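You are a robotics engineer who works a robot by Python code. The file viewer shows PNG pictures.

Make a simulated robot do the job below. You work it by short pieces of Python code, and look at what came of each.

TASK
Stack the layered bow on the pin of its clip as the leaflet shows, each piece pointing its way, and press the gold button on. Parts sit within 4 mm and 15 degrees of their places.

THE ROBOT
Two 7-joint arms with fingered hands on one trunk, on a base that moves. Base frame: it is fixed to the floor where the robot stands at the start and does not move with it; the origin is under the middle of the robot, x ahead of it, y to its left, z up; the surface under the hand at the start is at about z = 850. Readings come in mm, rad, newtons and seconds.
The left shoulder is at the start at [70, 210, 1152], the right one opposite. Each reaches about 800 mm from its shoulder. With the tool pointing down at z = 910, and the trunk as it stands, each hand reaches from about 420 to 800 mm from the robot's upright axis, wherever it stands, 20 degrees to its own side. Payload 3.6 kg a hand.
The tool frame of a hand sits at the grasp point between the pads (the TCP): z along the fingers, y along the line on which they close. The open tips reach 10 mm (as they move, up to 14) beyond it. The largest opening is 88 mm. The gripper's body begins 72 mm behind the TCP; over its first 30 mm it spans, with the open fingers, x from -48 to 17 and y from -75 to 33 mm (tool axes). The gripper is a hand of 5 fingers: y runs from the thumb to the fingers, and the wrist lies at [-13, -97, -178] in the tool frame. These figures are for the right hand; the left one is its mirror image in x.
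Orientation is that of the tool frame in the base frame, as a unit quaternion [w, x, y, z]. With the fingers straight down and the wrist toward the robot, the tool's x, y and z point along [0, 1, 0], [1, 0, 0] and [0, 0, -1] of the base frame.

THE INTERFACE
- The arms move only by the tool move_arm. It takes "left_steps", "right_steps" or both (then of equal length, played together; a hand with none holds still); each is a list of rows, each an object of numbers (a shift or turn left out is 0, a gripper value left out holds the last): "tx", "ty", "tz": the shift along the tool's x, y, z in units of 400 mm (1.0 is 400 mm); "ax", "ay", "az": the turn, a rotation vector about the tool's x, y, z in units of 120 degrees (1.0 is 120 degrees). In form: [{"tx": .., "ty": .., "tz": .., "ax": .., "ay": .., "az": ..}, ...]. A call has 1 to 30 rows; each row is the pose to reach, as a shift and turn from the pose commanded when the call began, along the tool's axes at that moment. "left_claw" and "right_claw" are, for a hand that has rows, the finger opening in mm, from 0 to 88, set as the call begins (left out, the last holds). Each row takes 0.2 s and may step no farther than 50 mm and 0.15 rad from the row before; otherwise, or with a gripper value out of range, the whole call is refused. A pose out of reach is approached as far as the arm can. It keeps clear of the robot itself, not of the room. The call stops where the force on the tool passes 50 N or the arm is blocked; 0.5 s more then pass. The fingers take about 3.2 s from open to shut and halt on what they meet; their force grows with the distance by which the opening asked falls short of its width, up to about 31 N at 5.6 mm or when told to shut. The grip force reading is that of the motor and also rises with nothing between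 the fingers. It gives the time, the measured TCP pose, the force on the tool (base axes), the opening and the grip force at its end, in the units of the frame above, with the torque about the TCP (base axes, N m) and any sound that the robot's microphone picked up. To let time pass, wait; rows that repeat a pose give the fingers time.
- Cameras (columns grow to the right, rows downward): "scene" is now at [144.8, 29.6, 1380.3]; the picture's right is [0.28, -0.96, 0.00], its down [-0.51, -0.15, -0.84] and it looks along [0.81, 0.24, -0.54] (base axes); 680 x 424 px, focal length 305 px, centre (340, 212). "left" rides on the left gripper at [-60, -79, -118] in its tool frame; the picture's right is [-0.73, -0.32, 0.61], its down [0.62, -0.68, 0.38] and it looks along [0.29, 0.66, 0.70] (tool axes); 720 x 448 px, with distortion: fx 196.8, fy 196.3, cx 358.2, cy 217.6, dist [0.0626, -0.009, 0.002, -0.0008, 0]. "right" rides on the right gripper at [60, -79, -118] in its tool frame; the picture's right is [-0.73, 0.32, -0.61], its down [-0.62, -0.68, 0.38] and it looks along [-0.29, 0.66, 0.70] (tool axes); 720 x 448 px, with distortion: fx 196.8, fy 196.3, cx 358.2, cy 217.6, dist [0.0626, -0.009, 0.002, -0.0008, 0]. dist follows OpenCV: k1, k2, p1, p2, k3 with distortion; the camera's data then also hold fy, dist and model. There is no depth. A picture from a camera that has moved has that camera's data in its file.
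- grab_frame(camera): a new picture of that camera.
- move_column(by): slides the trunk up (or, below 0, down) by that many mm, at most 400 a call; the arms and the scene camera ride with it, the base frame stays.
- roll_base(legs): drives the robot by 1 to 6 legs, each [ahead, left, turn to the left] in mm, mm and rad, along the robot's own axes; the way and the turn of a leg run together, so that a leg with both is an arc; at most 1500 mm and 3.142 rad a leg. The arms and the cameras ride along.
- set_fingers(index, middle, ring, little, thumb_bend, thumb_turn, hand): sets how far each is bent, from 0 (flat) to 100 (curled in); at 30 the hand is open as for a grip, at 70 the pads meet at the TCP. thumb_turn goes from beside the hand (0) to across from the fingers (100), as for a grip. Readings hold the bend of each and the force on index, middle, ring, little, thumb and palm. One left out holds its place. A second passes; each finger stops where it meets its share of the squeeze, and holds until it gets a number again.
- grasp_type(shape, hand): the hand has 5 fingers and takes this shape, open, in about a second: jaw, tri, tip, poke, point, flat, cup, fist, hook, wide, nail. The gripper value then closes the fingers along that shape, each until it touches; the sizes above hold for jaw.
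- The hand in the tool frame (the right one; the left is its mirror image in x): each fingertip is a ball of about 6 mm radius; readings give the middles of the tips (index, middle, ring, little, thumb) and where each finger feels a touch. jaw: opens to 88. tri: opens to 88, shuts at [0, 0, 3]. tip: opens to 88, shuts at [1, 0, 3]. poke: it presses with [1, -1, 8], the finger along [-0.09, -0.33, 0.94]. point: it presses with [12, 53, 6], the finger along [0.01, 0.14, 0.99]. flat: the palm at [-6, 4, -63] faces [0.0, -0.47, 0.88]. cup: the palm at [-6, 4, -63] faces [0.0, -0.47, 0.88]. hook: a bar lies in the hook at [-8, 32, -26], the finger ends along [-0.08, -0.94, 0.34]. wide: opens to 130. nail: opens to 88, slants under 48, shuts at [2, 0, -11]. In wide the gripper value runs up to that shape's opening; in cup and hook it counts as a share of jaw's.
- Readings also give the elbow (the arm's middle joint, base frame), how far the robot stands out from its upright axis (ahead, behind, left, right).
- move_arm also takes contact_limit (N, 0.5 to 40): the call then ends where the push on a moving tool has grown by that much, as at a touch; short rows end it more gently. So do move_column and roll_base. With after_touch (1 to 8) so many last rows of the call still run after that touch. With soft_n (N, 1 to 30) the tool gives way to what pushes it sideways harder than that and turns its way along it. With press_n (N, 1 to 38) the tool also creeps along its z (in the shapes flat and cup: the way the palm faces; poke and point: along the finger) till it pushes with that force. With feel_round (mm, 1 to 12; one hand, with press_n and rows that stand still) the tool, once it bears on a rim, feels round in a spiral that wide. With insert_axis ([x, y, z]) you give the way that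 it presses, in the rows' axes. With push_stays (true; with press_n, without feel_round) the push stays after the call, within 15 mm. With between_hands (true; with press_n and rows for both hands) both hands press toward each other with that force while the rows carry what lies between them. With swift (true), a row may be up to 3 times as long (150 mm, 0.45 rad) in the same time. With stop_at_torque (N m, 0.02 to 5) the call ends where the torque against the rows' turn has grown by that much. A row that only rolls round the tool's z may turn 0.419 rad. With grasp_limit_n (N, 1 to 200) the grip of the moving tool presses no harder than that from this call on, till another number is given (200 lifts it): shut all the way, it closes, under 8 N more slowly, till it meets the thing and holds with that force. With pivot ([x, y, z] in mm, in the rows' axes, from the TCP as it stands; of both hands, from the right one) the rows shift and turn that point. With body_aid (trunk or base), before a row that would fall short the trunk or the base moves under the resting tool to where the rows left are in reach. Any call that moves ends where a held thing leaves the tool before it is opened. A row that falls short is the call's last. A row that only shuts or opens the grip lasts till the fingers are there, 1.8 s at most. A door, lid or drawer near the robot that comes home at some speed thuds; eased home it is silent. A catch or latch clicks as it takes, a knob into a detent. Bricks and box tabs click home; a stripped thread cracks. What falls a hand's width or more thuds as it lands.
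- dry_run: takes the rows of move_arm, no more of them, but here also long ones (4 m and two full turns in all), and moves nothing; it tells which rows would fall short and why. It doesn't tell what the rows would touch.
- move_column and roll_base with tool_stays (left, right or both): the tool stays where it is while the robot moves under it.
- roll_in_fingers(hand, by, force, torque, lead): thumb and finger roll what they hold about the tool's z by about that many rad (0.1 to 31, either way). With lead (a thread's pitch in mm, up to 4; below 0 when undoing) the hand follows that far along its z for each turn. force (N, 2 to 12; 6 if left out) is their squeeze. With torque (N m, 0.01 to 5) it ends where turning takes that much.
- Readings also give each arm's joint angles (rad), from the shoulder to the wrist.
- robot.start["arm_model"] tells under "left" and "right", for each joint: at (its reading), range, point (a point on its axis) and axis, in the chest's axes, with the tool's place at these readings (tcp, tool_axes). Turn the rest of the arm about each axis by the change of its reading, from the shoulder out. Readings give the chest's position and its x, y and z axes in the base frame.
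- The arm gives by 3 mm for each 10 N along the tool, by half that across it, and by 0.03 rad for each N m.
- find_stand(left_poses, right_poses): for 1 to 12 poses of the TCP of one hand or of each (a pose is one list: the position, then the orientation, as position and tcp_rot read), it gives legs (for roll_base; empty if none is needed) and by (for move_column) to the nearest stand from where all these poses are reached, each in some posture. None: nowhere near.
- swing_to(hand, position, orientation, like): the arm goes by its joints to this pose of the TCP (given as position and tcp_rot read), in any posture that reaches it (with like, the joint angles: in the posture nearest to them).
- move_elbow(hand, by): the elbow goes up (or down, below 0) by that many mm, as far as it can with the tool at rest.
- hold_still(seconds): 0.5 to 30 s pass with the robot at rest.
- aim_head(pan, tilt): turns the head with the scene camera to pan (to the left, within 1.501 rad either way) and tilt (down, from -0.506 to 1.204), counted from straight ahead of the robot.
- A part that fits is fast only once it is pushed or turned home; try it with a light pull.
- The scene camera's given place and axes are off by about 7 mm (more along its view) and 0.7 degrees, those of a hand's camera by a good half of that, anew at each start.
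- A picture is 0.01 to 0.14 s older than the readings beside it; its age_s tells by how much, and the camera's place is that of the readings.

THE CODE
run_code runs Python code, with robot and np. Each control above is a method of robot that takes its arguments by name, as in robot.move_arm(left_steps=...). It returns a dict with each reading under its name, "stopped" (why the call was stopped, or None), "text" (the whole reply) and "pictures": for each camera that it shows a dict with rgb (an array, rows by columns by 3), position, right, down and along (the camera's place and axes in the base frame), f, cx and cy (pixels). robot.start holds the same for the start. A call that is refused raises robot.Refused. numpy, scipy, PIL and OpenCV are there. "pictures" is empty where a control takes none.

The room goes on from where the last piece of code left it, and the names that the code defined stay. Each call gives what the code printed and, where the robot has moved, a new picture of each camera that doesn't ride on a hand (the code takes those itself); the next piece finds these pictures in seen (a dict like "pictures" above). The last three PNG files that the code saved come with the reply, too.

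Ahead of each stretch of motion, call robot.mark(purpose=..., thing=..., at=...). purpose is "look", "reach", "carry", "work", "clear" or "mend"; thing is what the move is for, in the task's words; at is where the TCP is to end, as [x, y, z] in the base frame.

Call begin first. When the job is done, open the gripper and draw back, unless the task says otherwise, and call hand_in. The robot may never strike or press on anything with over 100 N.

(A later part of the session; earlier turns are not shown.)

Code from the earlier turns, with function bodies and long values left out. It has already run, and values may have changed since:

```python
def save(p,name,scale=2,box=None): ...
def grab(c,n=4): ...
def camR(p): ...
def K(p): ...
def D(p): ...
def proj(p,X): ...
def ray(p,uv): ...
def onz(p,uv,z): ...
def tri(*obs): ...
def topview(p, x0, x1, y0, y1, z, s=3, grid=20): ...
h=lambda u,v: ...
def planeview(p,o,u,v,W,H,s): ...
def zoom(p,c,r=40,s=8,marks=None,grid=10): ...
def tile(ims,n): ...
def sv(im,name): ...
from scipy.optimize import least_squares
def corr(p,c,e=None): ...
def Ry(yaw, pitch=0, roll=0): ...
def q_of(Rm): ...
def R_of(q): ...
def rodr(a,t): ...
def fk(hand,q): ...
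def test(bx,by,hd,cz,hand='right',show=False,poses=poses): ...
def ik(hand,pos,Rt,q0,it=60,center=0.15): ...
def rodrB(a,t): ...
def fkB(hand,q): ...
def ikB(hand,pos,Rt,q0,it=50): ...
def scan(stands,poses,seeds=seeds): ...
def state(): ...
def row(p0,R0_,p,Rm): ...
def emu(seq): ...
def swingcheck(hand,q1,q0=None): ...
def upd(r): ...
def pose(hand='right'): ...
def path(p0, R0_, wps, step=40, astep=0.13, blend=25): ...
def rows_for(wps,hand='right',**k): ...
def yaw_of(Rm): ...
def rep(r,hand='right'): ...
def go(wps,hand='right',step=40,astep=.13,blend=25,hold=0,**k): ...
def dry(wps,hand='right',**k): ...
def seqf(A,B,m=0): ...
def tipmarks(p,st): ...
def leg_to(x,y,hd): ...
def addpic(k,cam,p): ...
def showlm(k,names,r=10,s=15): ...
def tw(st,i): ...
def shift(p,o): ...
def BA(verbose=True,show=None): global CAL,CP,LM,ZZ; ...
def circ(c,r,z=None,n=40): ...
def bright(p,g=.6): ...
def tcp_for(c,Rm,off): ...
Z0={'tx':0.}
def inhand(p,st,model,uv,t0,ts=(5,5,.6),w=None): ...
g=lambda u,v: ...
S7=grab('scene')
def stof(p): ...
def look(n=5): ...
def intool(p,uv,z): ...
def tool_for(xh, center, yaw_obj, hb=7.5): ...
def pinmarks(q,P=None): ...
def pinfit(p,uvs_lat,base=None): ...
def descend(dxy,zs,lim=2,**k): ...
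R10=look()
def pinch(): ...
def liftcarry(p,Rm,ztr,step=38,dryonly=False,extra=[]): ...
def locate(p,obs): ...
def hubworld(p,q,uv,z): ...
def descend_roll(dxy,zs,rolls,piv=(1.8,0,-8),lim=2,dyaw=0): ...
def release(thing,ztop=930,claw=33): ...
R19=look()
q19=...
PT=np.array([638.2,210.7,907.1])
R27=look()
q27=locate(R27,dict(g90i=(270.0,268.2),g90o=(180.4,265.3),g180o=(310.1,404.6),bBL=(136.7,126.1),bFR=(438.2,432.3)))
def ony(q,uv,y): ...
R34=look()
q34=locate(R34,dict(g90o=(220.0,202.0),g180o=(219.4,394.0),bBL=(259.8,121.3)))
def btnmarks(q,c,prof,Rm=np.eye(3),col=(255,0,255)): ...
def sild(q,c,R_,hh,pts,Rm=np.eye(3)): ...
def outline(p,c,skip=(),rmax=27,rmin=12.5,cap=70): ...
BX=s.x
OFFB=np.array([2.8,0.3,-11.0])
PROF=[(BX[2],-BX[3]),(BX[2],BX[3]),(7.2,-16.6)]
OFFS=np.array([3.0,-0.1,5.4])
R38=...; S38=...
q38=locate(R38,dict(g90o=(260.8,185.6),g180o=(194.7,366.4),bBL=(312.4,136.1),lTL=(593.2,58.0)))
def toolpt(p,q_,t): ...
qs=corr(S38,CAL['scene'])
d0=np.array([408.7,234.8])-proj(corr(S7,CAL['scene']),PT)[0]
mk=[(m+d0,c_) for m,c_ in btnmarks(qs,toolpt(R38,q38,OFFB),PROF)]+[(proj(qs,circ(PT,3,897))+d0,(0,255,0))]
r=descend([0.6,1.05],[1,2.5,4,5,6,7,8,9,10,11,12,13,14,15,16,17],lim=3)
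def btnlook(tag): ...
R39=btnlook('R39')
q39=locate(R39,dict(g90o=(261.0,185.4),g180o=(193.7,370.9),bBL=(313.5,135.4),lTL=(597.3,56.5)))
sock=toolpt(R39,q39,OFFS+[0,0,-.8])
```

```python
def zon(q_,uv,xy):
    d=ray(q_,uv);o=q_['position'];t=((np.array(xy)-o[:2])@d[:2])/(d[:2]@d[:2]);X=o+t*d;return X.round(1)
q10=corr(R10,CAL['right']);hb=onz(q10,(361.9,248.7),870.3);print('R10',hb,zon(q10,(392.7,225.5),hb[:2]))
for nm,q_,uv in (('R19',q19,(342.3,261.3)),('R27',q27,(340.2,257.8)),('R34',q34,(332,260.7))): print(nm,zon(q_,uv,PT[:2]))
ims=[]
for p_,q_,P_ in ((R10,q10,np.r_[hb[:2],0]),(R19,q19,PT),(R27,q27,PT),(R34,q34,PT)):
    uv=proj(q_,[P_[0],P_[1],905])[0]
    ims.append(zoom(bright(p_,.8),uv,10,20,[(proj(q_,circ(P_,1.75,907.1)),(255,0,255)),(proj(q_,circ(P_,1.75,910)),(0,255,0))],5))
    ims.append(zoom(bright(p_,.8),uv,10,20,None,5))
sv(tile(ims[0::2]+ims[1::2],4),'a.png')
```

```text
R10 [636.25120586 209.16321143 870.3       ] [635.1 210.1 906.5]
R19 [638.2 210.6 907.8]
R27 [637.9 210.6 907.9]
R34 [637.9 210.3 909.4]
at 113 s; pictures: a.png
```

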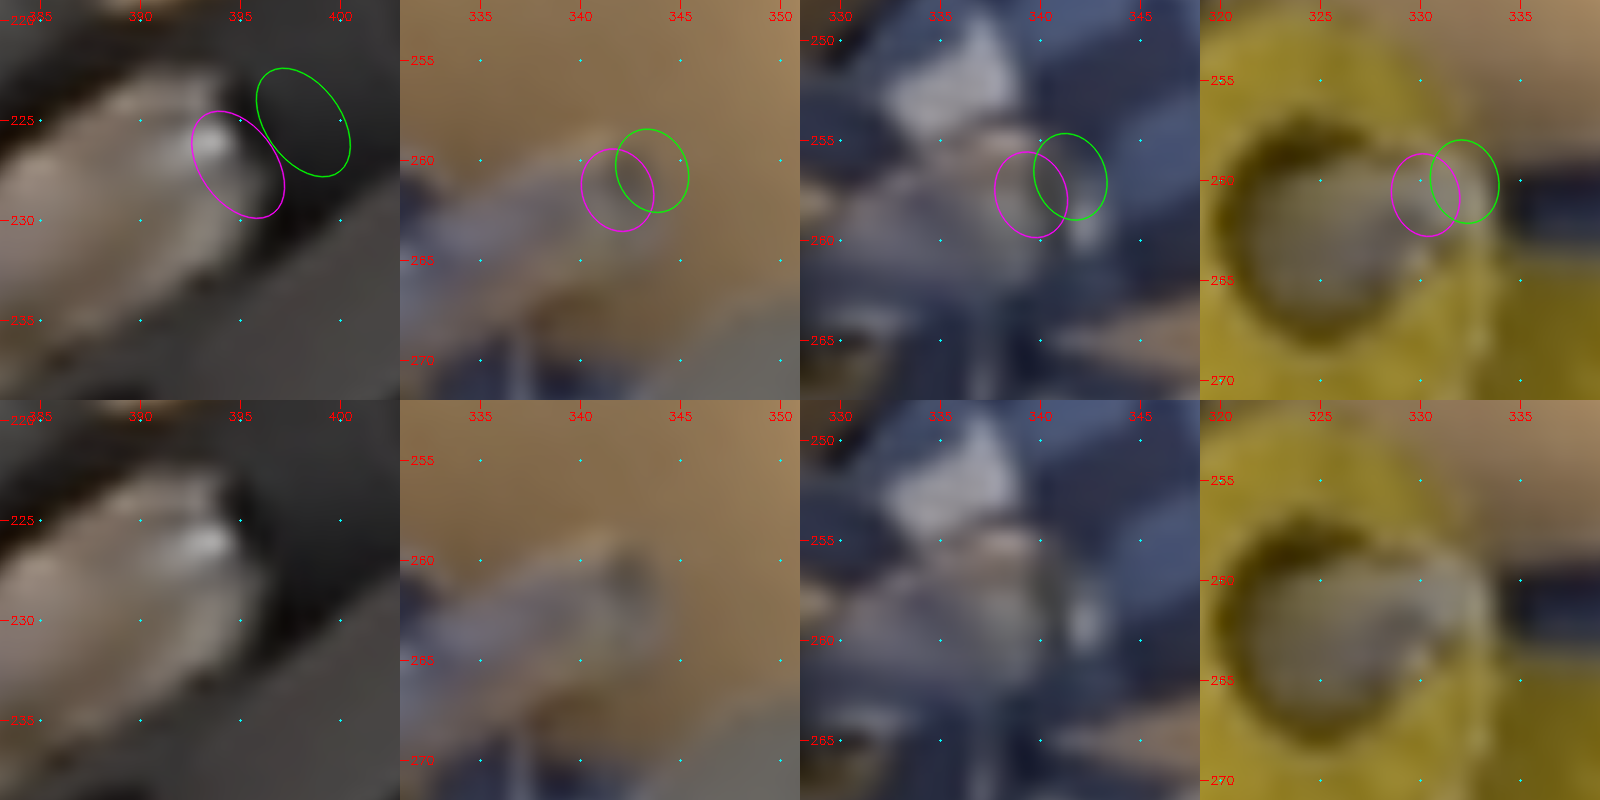

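```python
P0,Rm=pose();d=np.array([-1.9,0.45,0])
pts=[P0+[0,0,1.2]+d*.3,P0+[0,0,1.5]+d,P0+[0,0,1]+d]+[P0+d-[0,0,z] for z in (0,1,2,3,4,5,6,7,8,9,10,11,12,13)]
r=upd(robot.move_arm(right_steps=[row(P0,Rm,x,Rm) for x in pts],contact_limit=3));rep(r)
R40=btnlook('R40')
```

```text
t 117.2 stop stopped in row 17 (right hand): the force on the tool changed by as much as was asked; the commanded pose now lies on the row's line, as far along as the tool got | p [637.7 207.9 906.7] yaw 20.1 z [ 0.002  0.003 -1.   ] F [-0.5, 0.1, 2.4] w 22.0 gf 7.5 ff [8.4, 0.1, 0.1, 0.0, 8.5, 0.0] 
  q [0.801, 2.41, -1.648, 2.279, 0.569, -0.394, 1.552] el [412.0, 12.3, 1297.0] chest [46.6, 269.1, 1150.7]
   {'right_touch': [[2.5, 13.5, -11.5], None, None, None, [1.6, -14.4, -11.3]], "right joints allow a turn about the tool's z of": [3.142, -6.283], 'stopped in row 17 (right hand)': "the force on the tool changed by as much as was asked; the commanded pose now lies on the row's line, as far along as the tool got"}
settled [637.64 207.64 907.59] yaw 20.3 [ 0.002  0.004 -1.   ]
R40 g90o [265.8 179.9]
R40 g180o [199.4 367.7]
R40 bBL [317.1 131. ]
R40 lTL [604.2  51. ]
at 117 s; pictures: scene, b.png, c.png
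```

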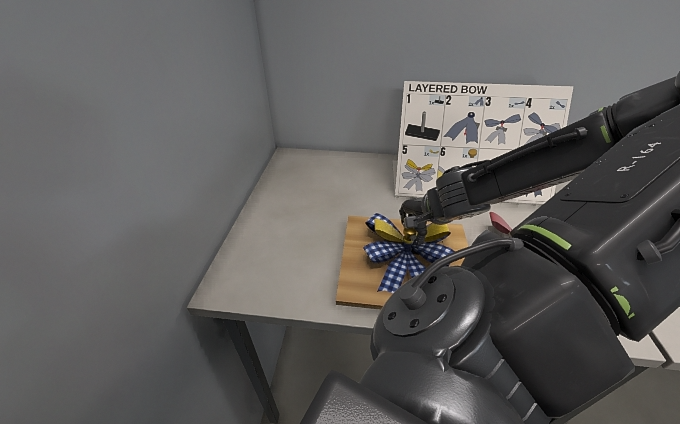

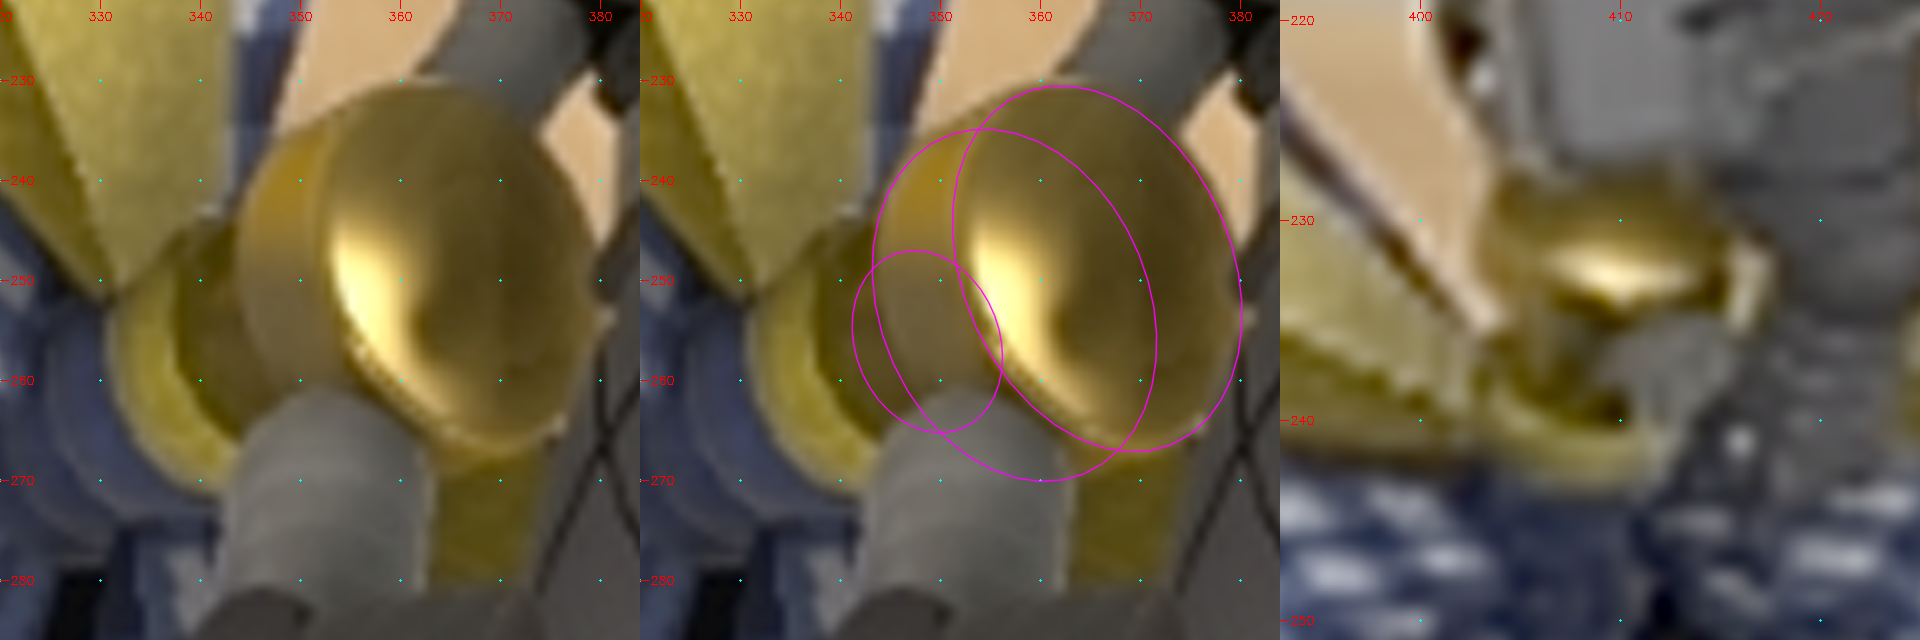

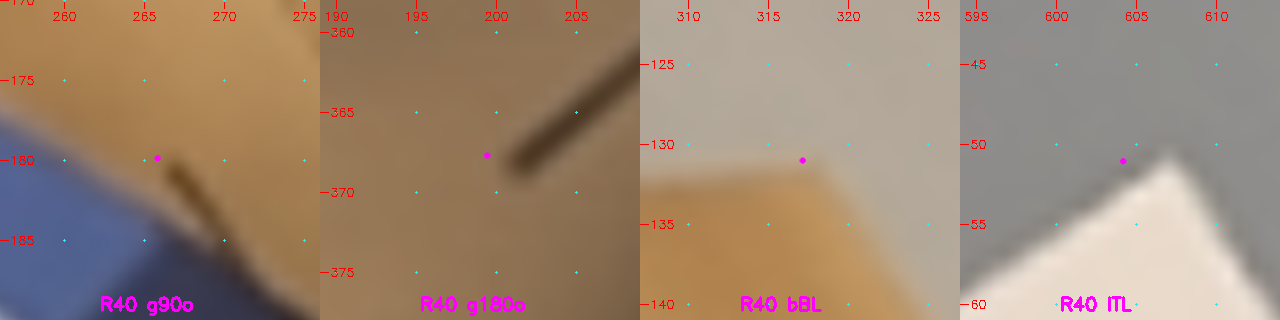

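```python
q40=locate(R40,dict(g90o=(266.5,180.1),g180o=(200.9,368.9),bBL=(318.2,131.0),lTL=(607.1,50.3)))
print('socket',toolpt(R40,q40,OFFS+[0,0,-.8]))
P0,Rm=pose()
robot.mark(purpose='work',thing='gold button',at=(P0-[0,0,4]).tolist())
r=upd(robot.move_arm(right_steps=[Z0]*8,right_claw=0,grasp_limit_n=20,press_n=14));rep(r);print(r['right_fingertips'])
R41=btnlook('R41')
```

```text
cam shift [ 0.39  1.21 -0.41] [-0.19 -0.08 -0.03] res [[0.2, 0.0], [-0.1, -0.0], [-0.3, -0.2], [-0.2, -0.2]]
socket [636.50118527 211.34181374 902.34548574]
t 119.5 stop None | p [639.3 204.6 898.5] yaw 20.2 z [ 0.005  0.004 -1.   ] F [3.2, -3.5, 3.3] w 15.0 gf 19.8 ff [10.5, 13.7, 0.0, 0.1, 10.7, 0.0] 
  q [0.833, 2.391, -1.677, 2.269, 0.539, -0.408, 1.555] el [410.9, 11.4, 1288.0] chest [48.7, 267.8, 1151.4]
   {'left_mean force': [-0.25, -0.29, 0.02], 'right_mean force': [-0.25, -1.5, 7.7], 'right_touch': [[2.5, 8.2, -13.7], [-6.4, 8.3, -26.0], None, None, [7.2, -9.5, -14.8]], "right joints allow a turn about the tool's z of": [3.142, -6.283], 'heard': 'snap'}
[[2.9, 9.1, -10.7], [-6.8, -2.1, -51.4], [-21.0, -4.9, -55.5], [-30.8, -4.9, -59.9], [7.6, -12.4, -13.0]]
settled [639.92 204.44 896.27] yaw 20.3 [ 0.004  0.003 -1.   ]
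R41 g90o [264.9 170.6]
R41 g180o [191.9 370. ]
R41 bBL [318.4 122.5]
R41 lTL [616.3  40.1]
at 120 s; pictures: scene, b.png, c.png
```

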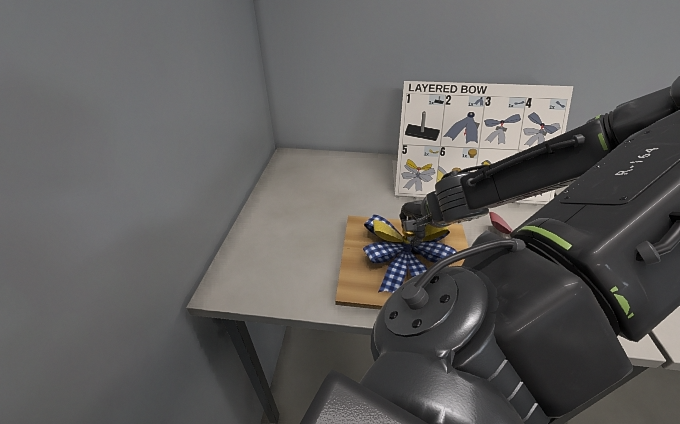

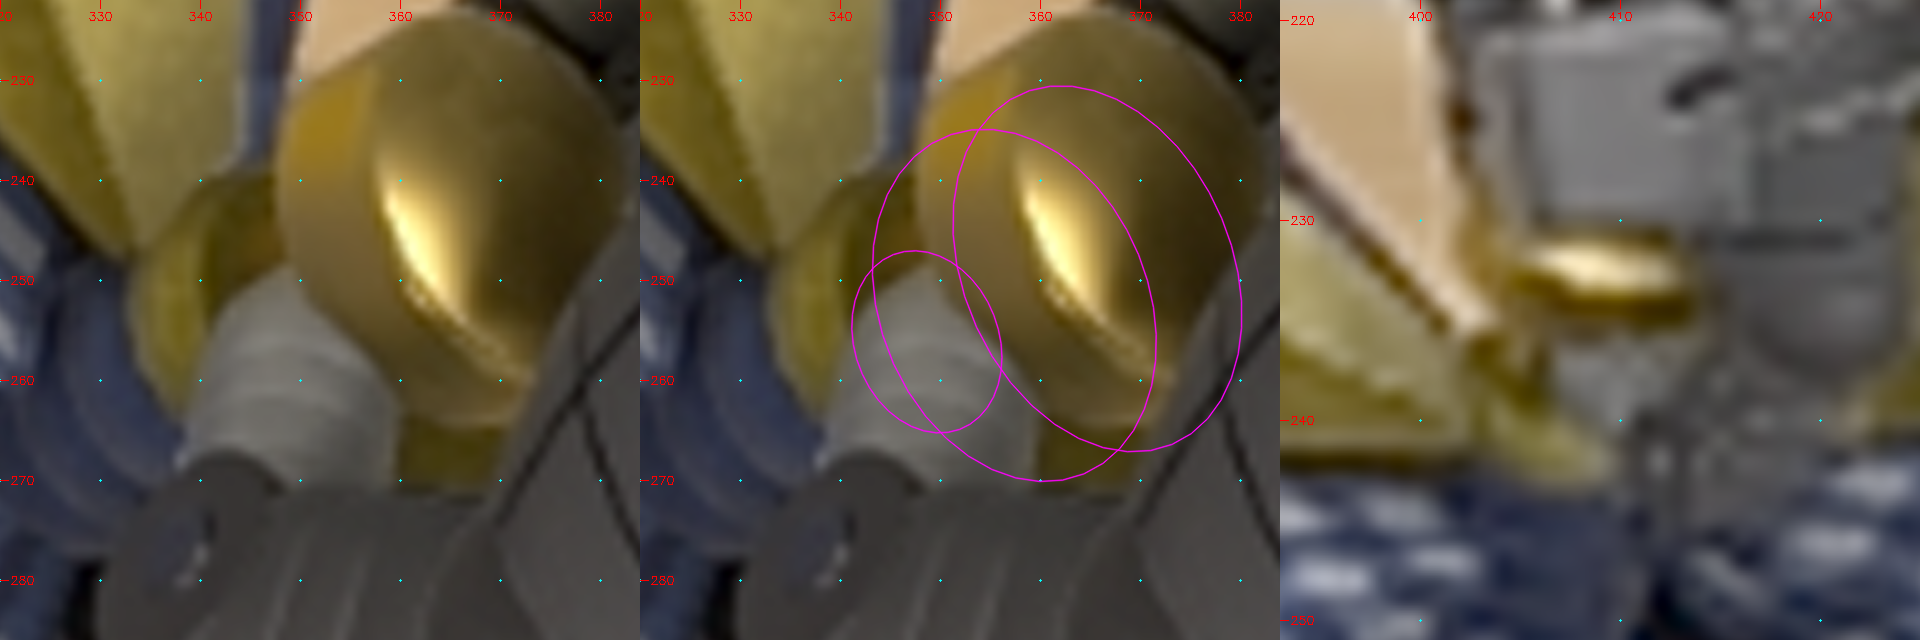

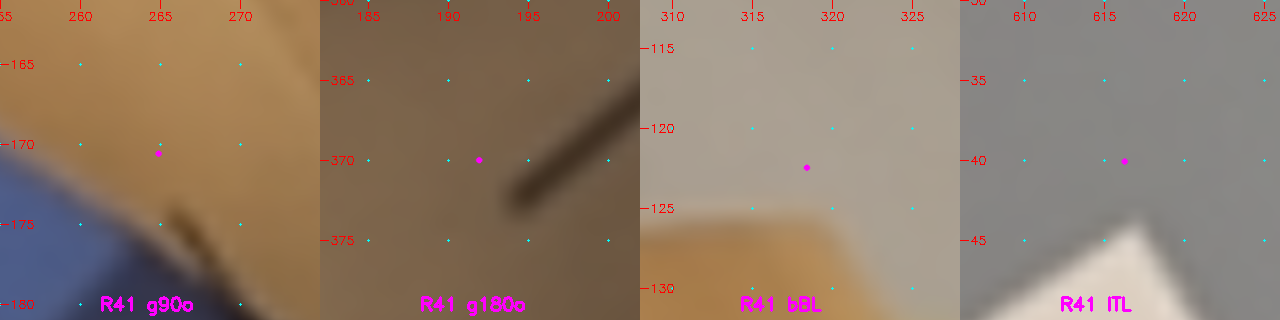

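```python
P0,Rm=pose()
pts=[P0+x for x in ([0,0,0],[-.3,.5,.5],[-.6,1,1.5])]
r=upd(robot.move_arm(right_steps=[row(P0,Rm,x,Rm) for x in pts],right_claw=27,grasp_limit_n=5));rep(r);print(r['right_fingertips'])
R42=btnlook('R42');q=corr(R42,CAL['right']);sv(topview(q,480,740,90,330,880,s=4),'a.png')
```

```text
t 121.8 stop None | p [637.  206.4 904. ] yaw 20.0 z [ 0.006  0.008 -1.   ] F [-1.2, -4.6, 10.7] w 28.3 gf 0.1 ff [1.3, 11.0, 0.1, 0.0, 0.1, 0.0] 
  q [0.824, 2.4, -1.665, 2.276, 0.552, -0.407, 1.557] el [412.0, 11.6, 1287.7] chest [45.8, 267.8, 1152.3]
   {'right_touch': [[0.5, 15.9, -11.4], [-7.6, 5.0, -21.3], None, None, None], "right joints allow a turn about the tool's z of": [3.142, -6.283]}
[[1.2, 21.3, -10.4], [-8.4, -4.0, -38.6], [-20.7, -5.9, -46.2], [-29.4, -7.4, -52.0], [1.7, -20.0, -11.9]]
settled [636.91 206.55 903.16] yaw 20.1 [ 0.008  0.006 -1.   ]
R42 g90o [266.8 176.4]
R42 g180o [200.5 366.6]
R42 bBL [317.9 128.2]
R42 lTL [605.6  47.7]
at 122 s; pictures: scene, b.png, c.png, a.png
```

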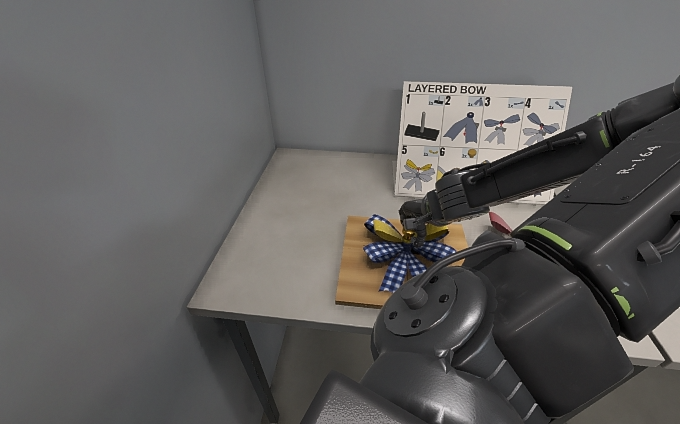

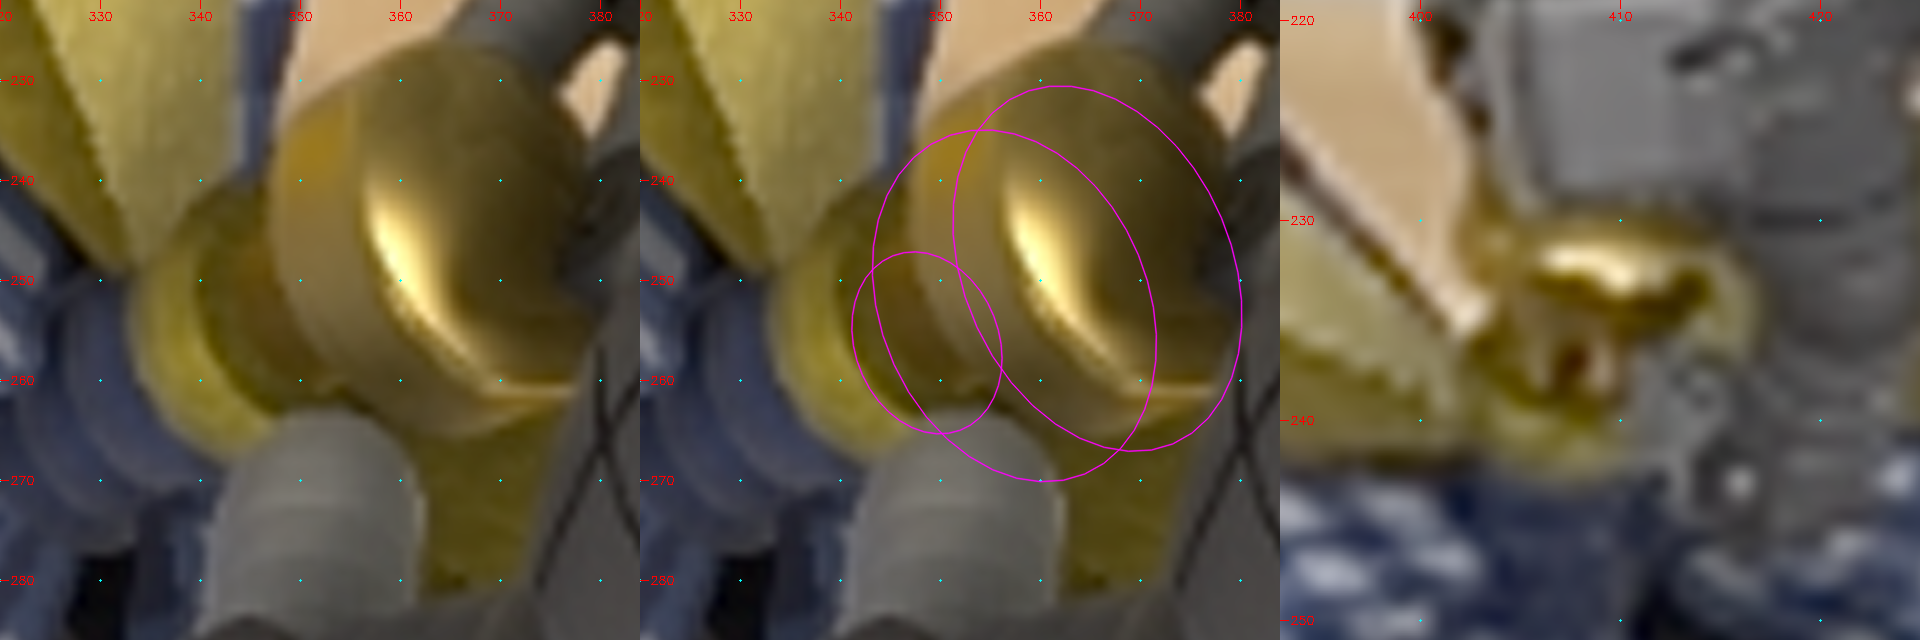

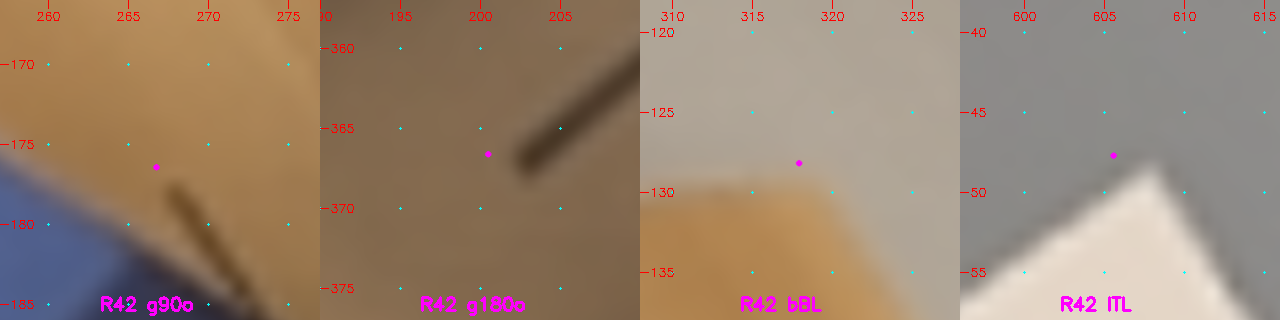

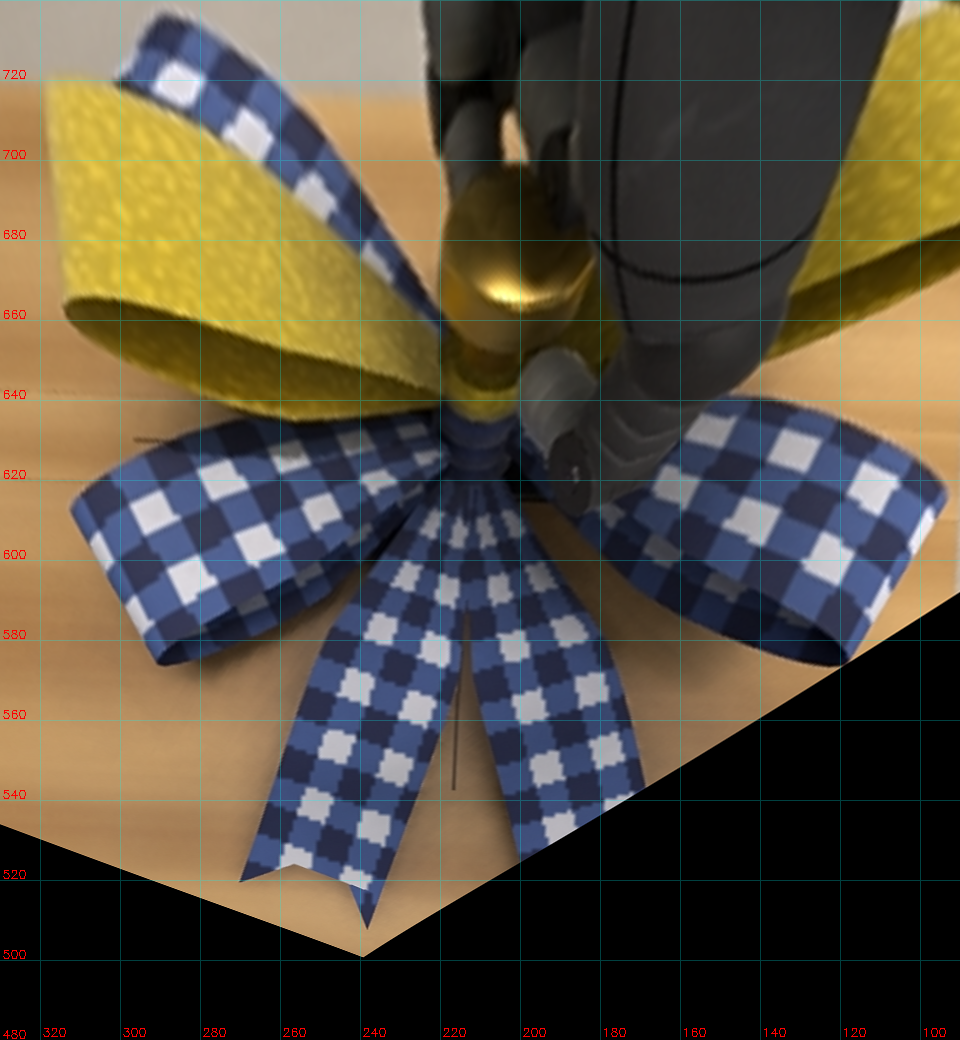

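```python
q42=locate(R42,dict(g90o=(267.6,177.6),g180o=(202.2,367.8),bBL=(319.3,129.2),lTL=(608.1,47.9)))
def headfit(q_,pts,x0):
    s=least_squares(lambda x:np.r_[sild(q_,x,BX[2],BX[3],np.array(pts))/.3,(x[:2]-PT[:2])/1.5],x0);print('head',s.x.round(1),(s.fun[:-2]*.3).round(1));return s.x
H42=headfit(q42,[(346.8,241),(347.2,249),(350,256),(356,262),(364,265.6),(348.5,234.5),(355,229.5),(363,226),(370,227),(377,233.5)],[638,211,914])
H40=headfit(q40,[(343.5,248),(345,256),(346,238.5),(353,233.5),(362,230),(370,232.5),(377,240),(380,249),(364,268.8),(372,266.8)],[638,211,918])
H38=headfit(q38,[(343.2,248),(346,238.7),(353,233.8),(361,230.5),(370,233.5),(376,240),(379,249),(364,269.3),(372,266.8)],[638,211,928])
print('tcp true',toolpt(R42,q42,[0,0,0]),'pinch point',toolpt(R42,q42,OFFB),'| earlier',toolpt(R40,q40,OFFB))
mk=lambda q_,H,zy:btnmarks(q_,H,PROF)+[(proj(q_,circ([638.5,210.7,0],10.7,z)),(0,255,0)) for z in (866.2,874.6,883,zy)]
sv(np.hstack([zoom(bright(R42,.6),(346,252),36,11),zoom(bright(R42,.6),(346,252),36,11,mk(q42,H42,891.5))]),'a.png')
sv(np.hstack([zoom(bright(R40,.6),(346,252),36,11),zoom(bright(R40,.6),(346,252),36,11,mk(q40,H40,891.5))]),'b.png')
```

```text
cam shift [0.4  1.24 0.66] [-0.12 -0.19 -0.06] res [[0.2, 0.0], [-0.1, 0.0], [-0.5, -0.3], [-0.2, -0.1]]
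head [639.1 212.  916.8] [-0.3 -0.2 -0.  -0.4  0.6  0.4  0.4 -0.   0.1 -0.5]
head [637.  211.5 918.5] [-0.1 -0.2  0.3  0.1 -0.1 -0.   0.1 -0.2 -0.2  0.4]
head [638.3 209.6 929.3] [-0.3  0.1  0.1  0.1  0.   0.1 -0.4  0.   0.2]
tcp true [636.87152927 207.7965082  903.45433224] pinch point [636.14822073 210.46387888 914.46759508] | earlier [636.96351594 211.25364693 917.94479589]
at 122 s; pictures: a.png, b.png
```

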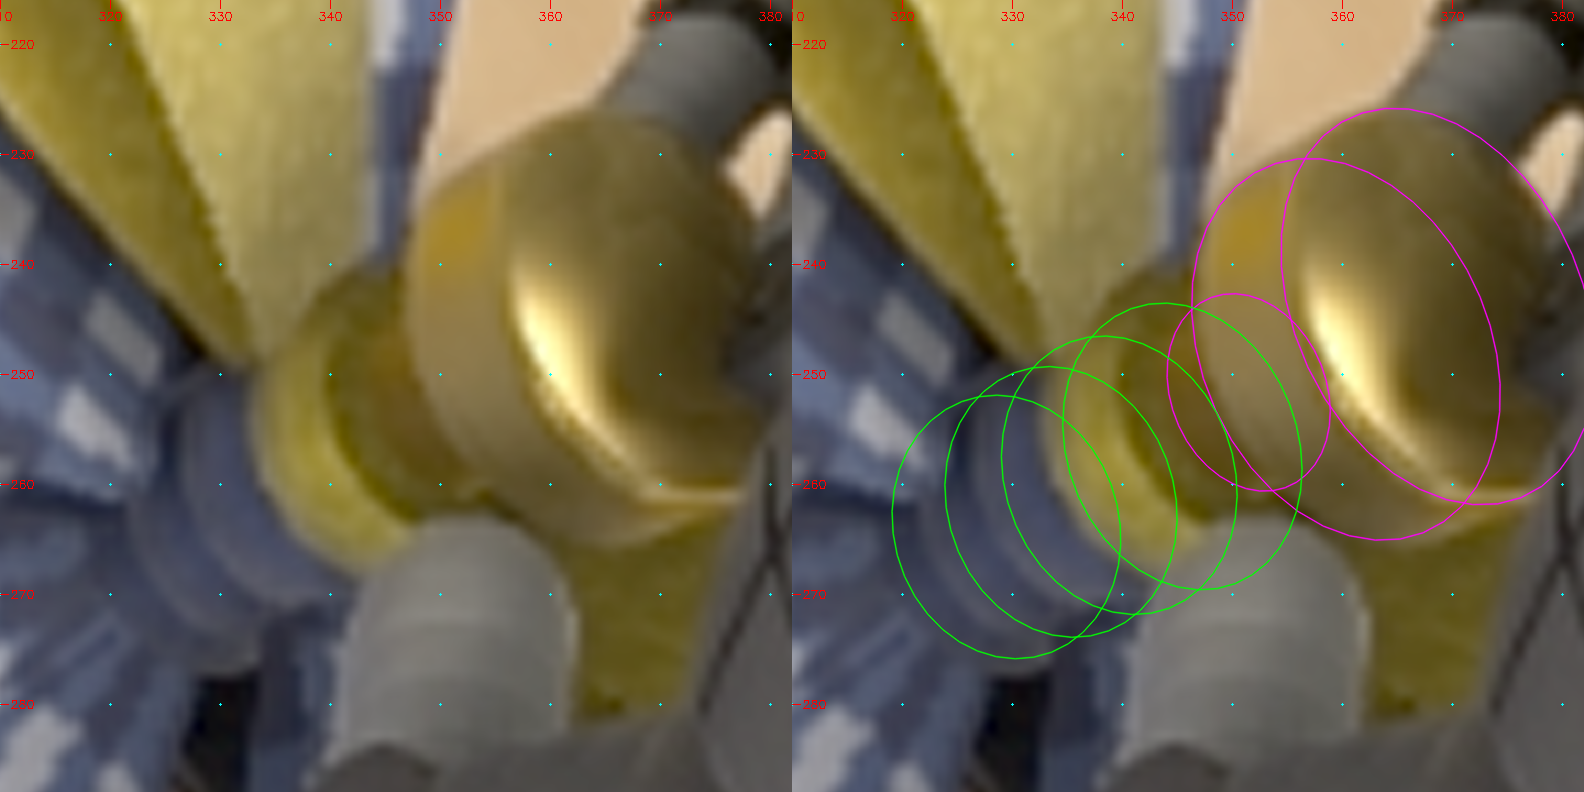

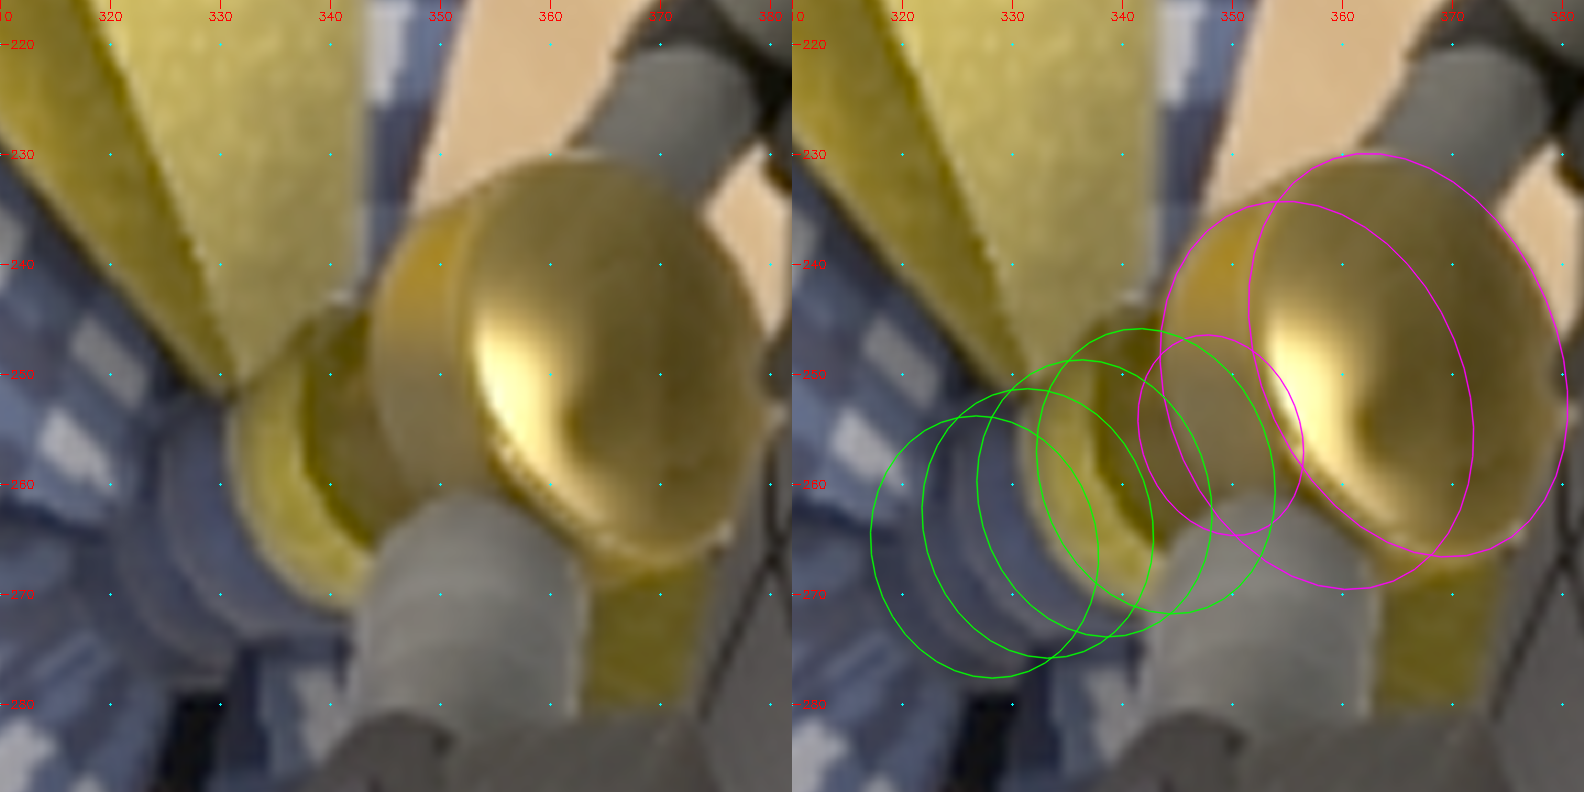

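```python
P0,Rm=pose()
robot.mark(purpose='work',thing='gold button',at=(P0+[2,0,5]).tolist())
pts=[P0+x for x in ([.6,0,2.5],[1.8,-.2,4.8],[2.2,-.2,5.5])]
r=upd(robot.move_arm(right_steps=[row(P0,Rm,x,Rm) for x in pts]));rep(r);print(r['right_fingertips'])
R43=btnlook('R43')
```

```text
t 123.1 stop None | p [640.5 209.  905.8] yaw 20.1 z [ 0.001  0.009 -1.   ] F [-1.0, -1.6, 3.5] w 27.1 gf 0.2 ff [0.1, 3.3, 0.1, 0.0, 0.5, 0.0] 
  q [0.801, 2.402, -1.642, 2.272, 0.574, -0.394, 1.552] el [409.7, 15.5, 1294.4] chest [47.5, 268.4, 1152.4]
   {'right_touch': [None, [-7.2, 4.5, -19.6], None, None, [2.1, -13.8, -10.0]], "right joints allow a turn about the tool's z of": [3.142, -6.283]}
[[0.8, 19.2, -11.2], [-6.6, -2.2, -36.7], [-20.7, -5.9, -46.2], [-31.1, -7.2, -51.6], [1.3, -20.2, -11.4]]
settled [640.3  207.36 906.34] yaw 20.3 [ 0.002  0.004 -1.   ]
R43 g90o [263.3 179.7]
R43 g180o [193.2 372.8]
R43 bBL [316.  130.4]
R43 lTL [606.   49.7]
at 123 s; pictures: scene, b.png, c.png
```

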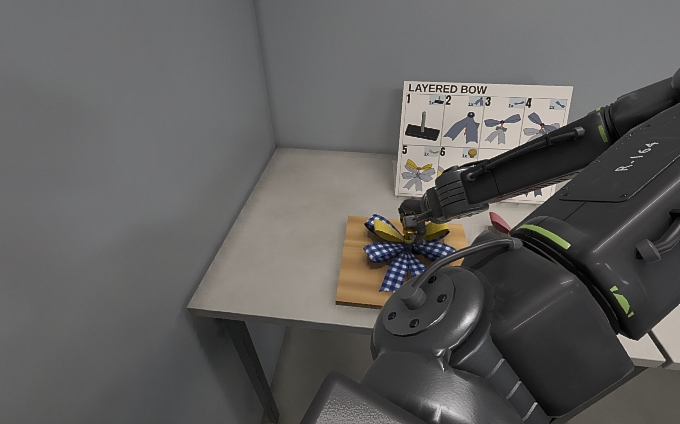

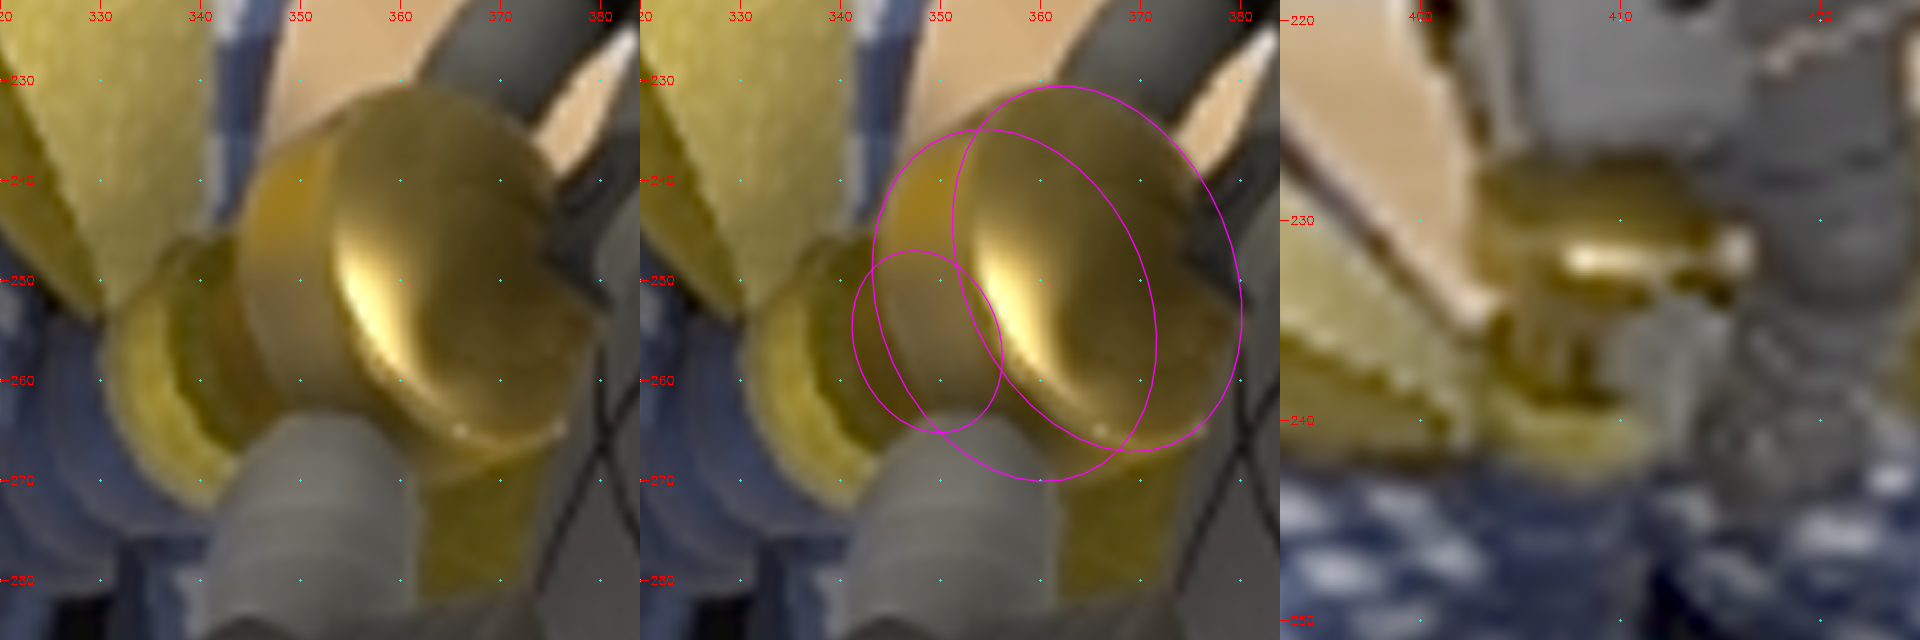

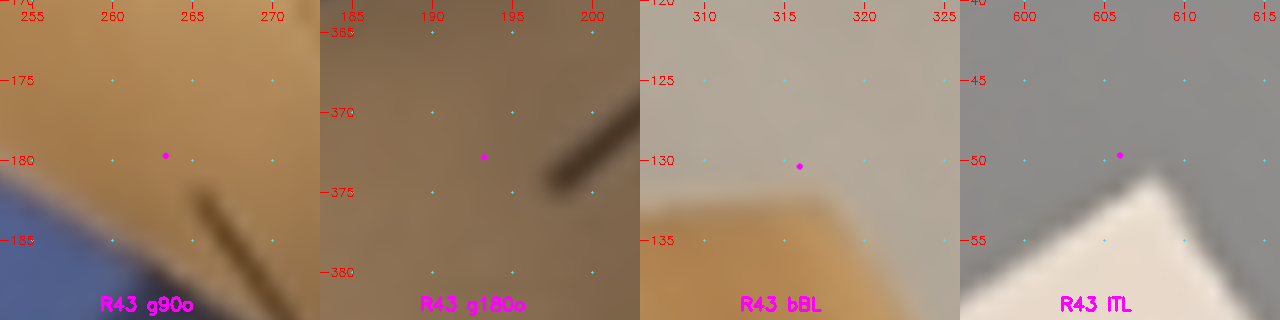

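```python
r=upd(robot.move_arm(right_steps=[{'tz':-.8/400}],right_claw=0,grasp_limit_n=6));rep(r)
R44=look();S44=grab('scene')
P0,Rm=pose()
r=upd(robot.move_arm(right_steps=[row(P0,Rm,P0+[0,0,z],Rm) for z in (.8,1.6,2.4,3.2,3.2)],contact_limit=3));rep(r)
R45=look();S45=grab('scene')
sv(np.hstack([zoom(bright(p,.6),(346,258),40,10) for p in (R44,R45)]),'a.png')
sv(np.hstack([zoom(bright(p,.6),(405,243),30,13) for p in (S44,S45)]),'b.png')
```

```text
t 124.3 stop None | p [640.5 208.6 905.5] yaw 20.1 z [ 0.     0.007 -1.   ] F [-0.2, -1.3, -0.1] w 22.7 gf 3.1 ff [3.5, 0.1, 0.0, 0.1, 4.1, 0.1] 
  q [0.799, 2.403, -1.642, 2.272, 0.574, -0.394, 1.55] el [409.7, 15.5, 1294.4] chest [47.8, 268.7, 1152.4]
   {'right_touch': [[1.1, 13.1, -11.3], None, None, None, [1.7, -13.8, -11.2]], "right joints allow a turn about the tool's z of": [3.142, -6.283]}
settled [640.38 206.88 905.99] yaw 20.3 [ 0.001  0.002 -1.   ]
t 125.5 stop None | p [640.6 207.3 909. ] yaw 20.1 z [ 0.001  0.004 -1.   ] F [-1.7, -0.1, -1.0] w 22.6 gf 3.1 ff [3.3, 0.0, 0.0, 0.1, 3.6, 0.1] 
  q [0.785, 2.41, -1.632, 2.272, 0.586, -0.384, 1.546] el [410.9, 14.3, 1299.5] chest [48.0, 268.8, 1152.4]
   {'right_touch': [[0.7, 13.6, -9.7], None, None, None, [2.3, -13.8, -10.8]], "right joints allow a turn about the tool's z of": [3.142, -6.283]}
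settled [641.22 206.48 908.52] yaw 20.3 [ 0.002  0.003 -1.   ]
at 126 s; pictures: scene, a.png, b.png
```

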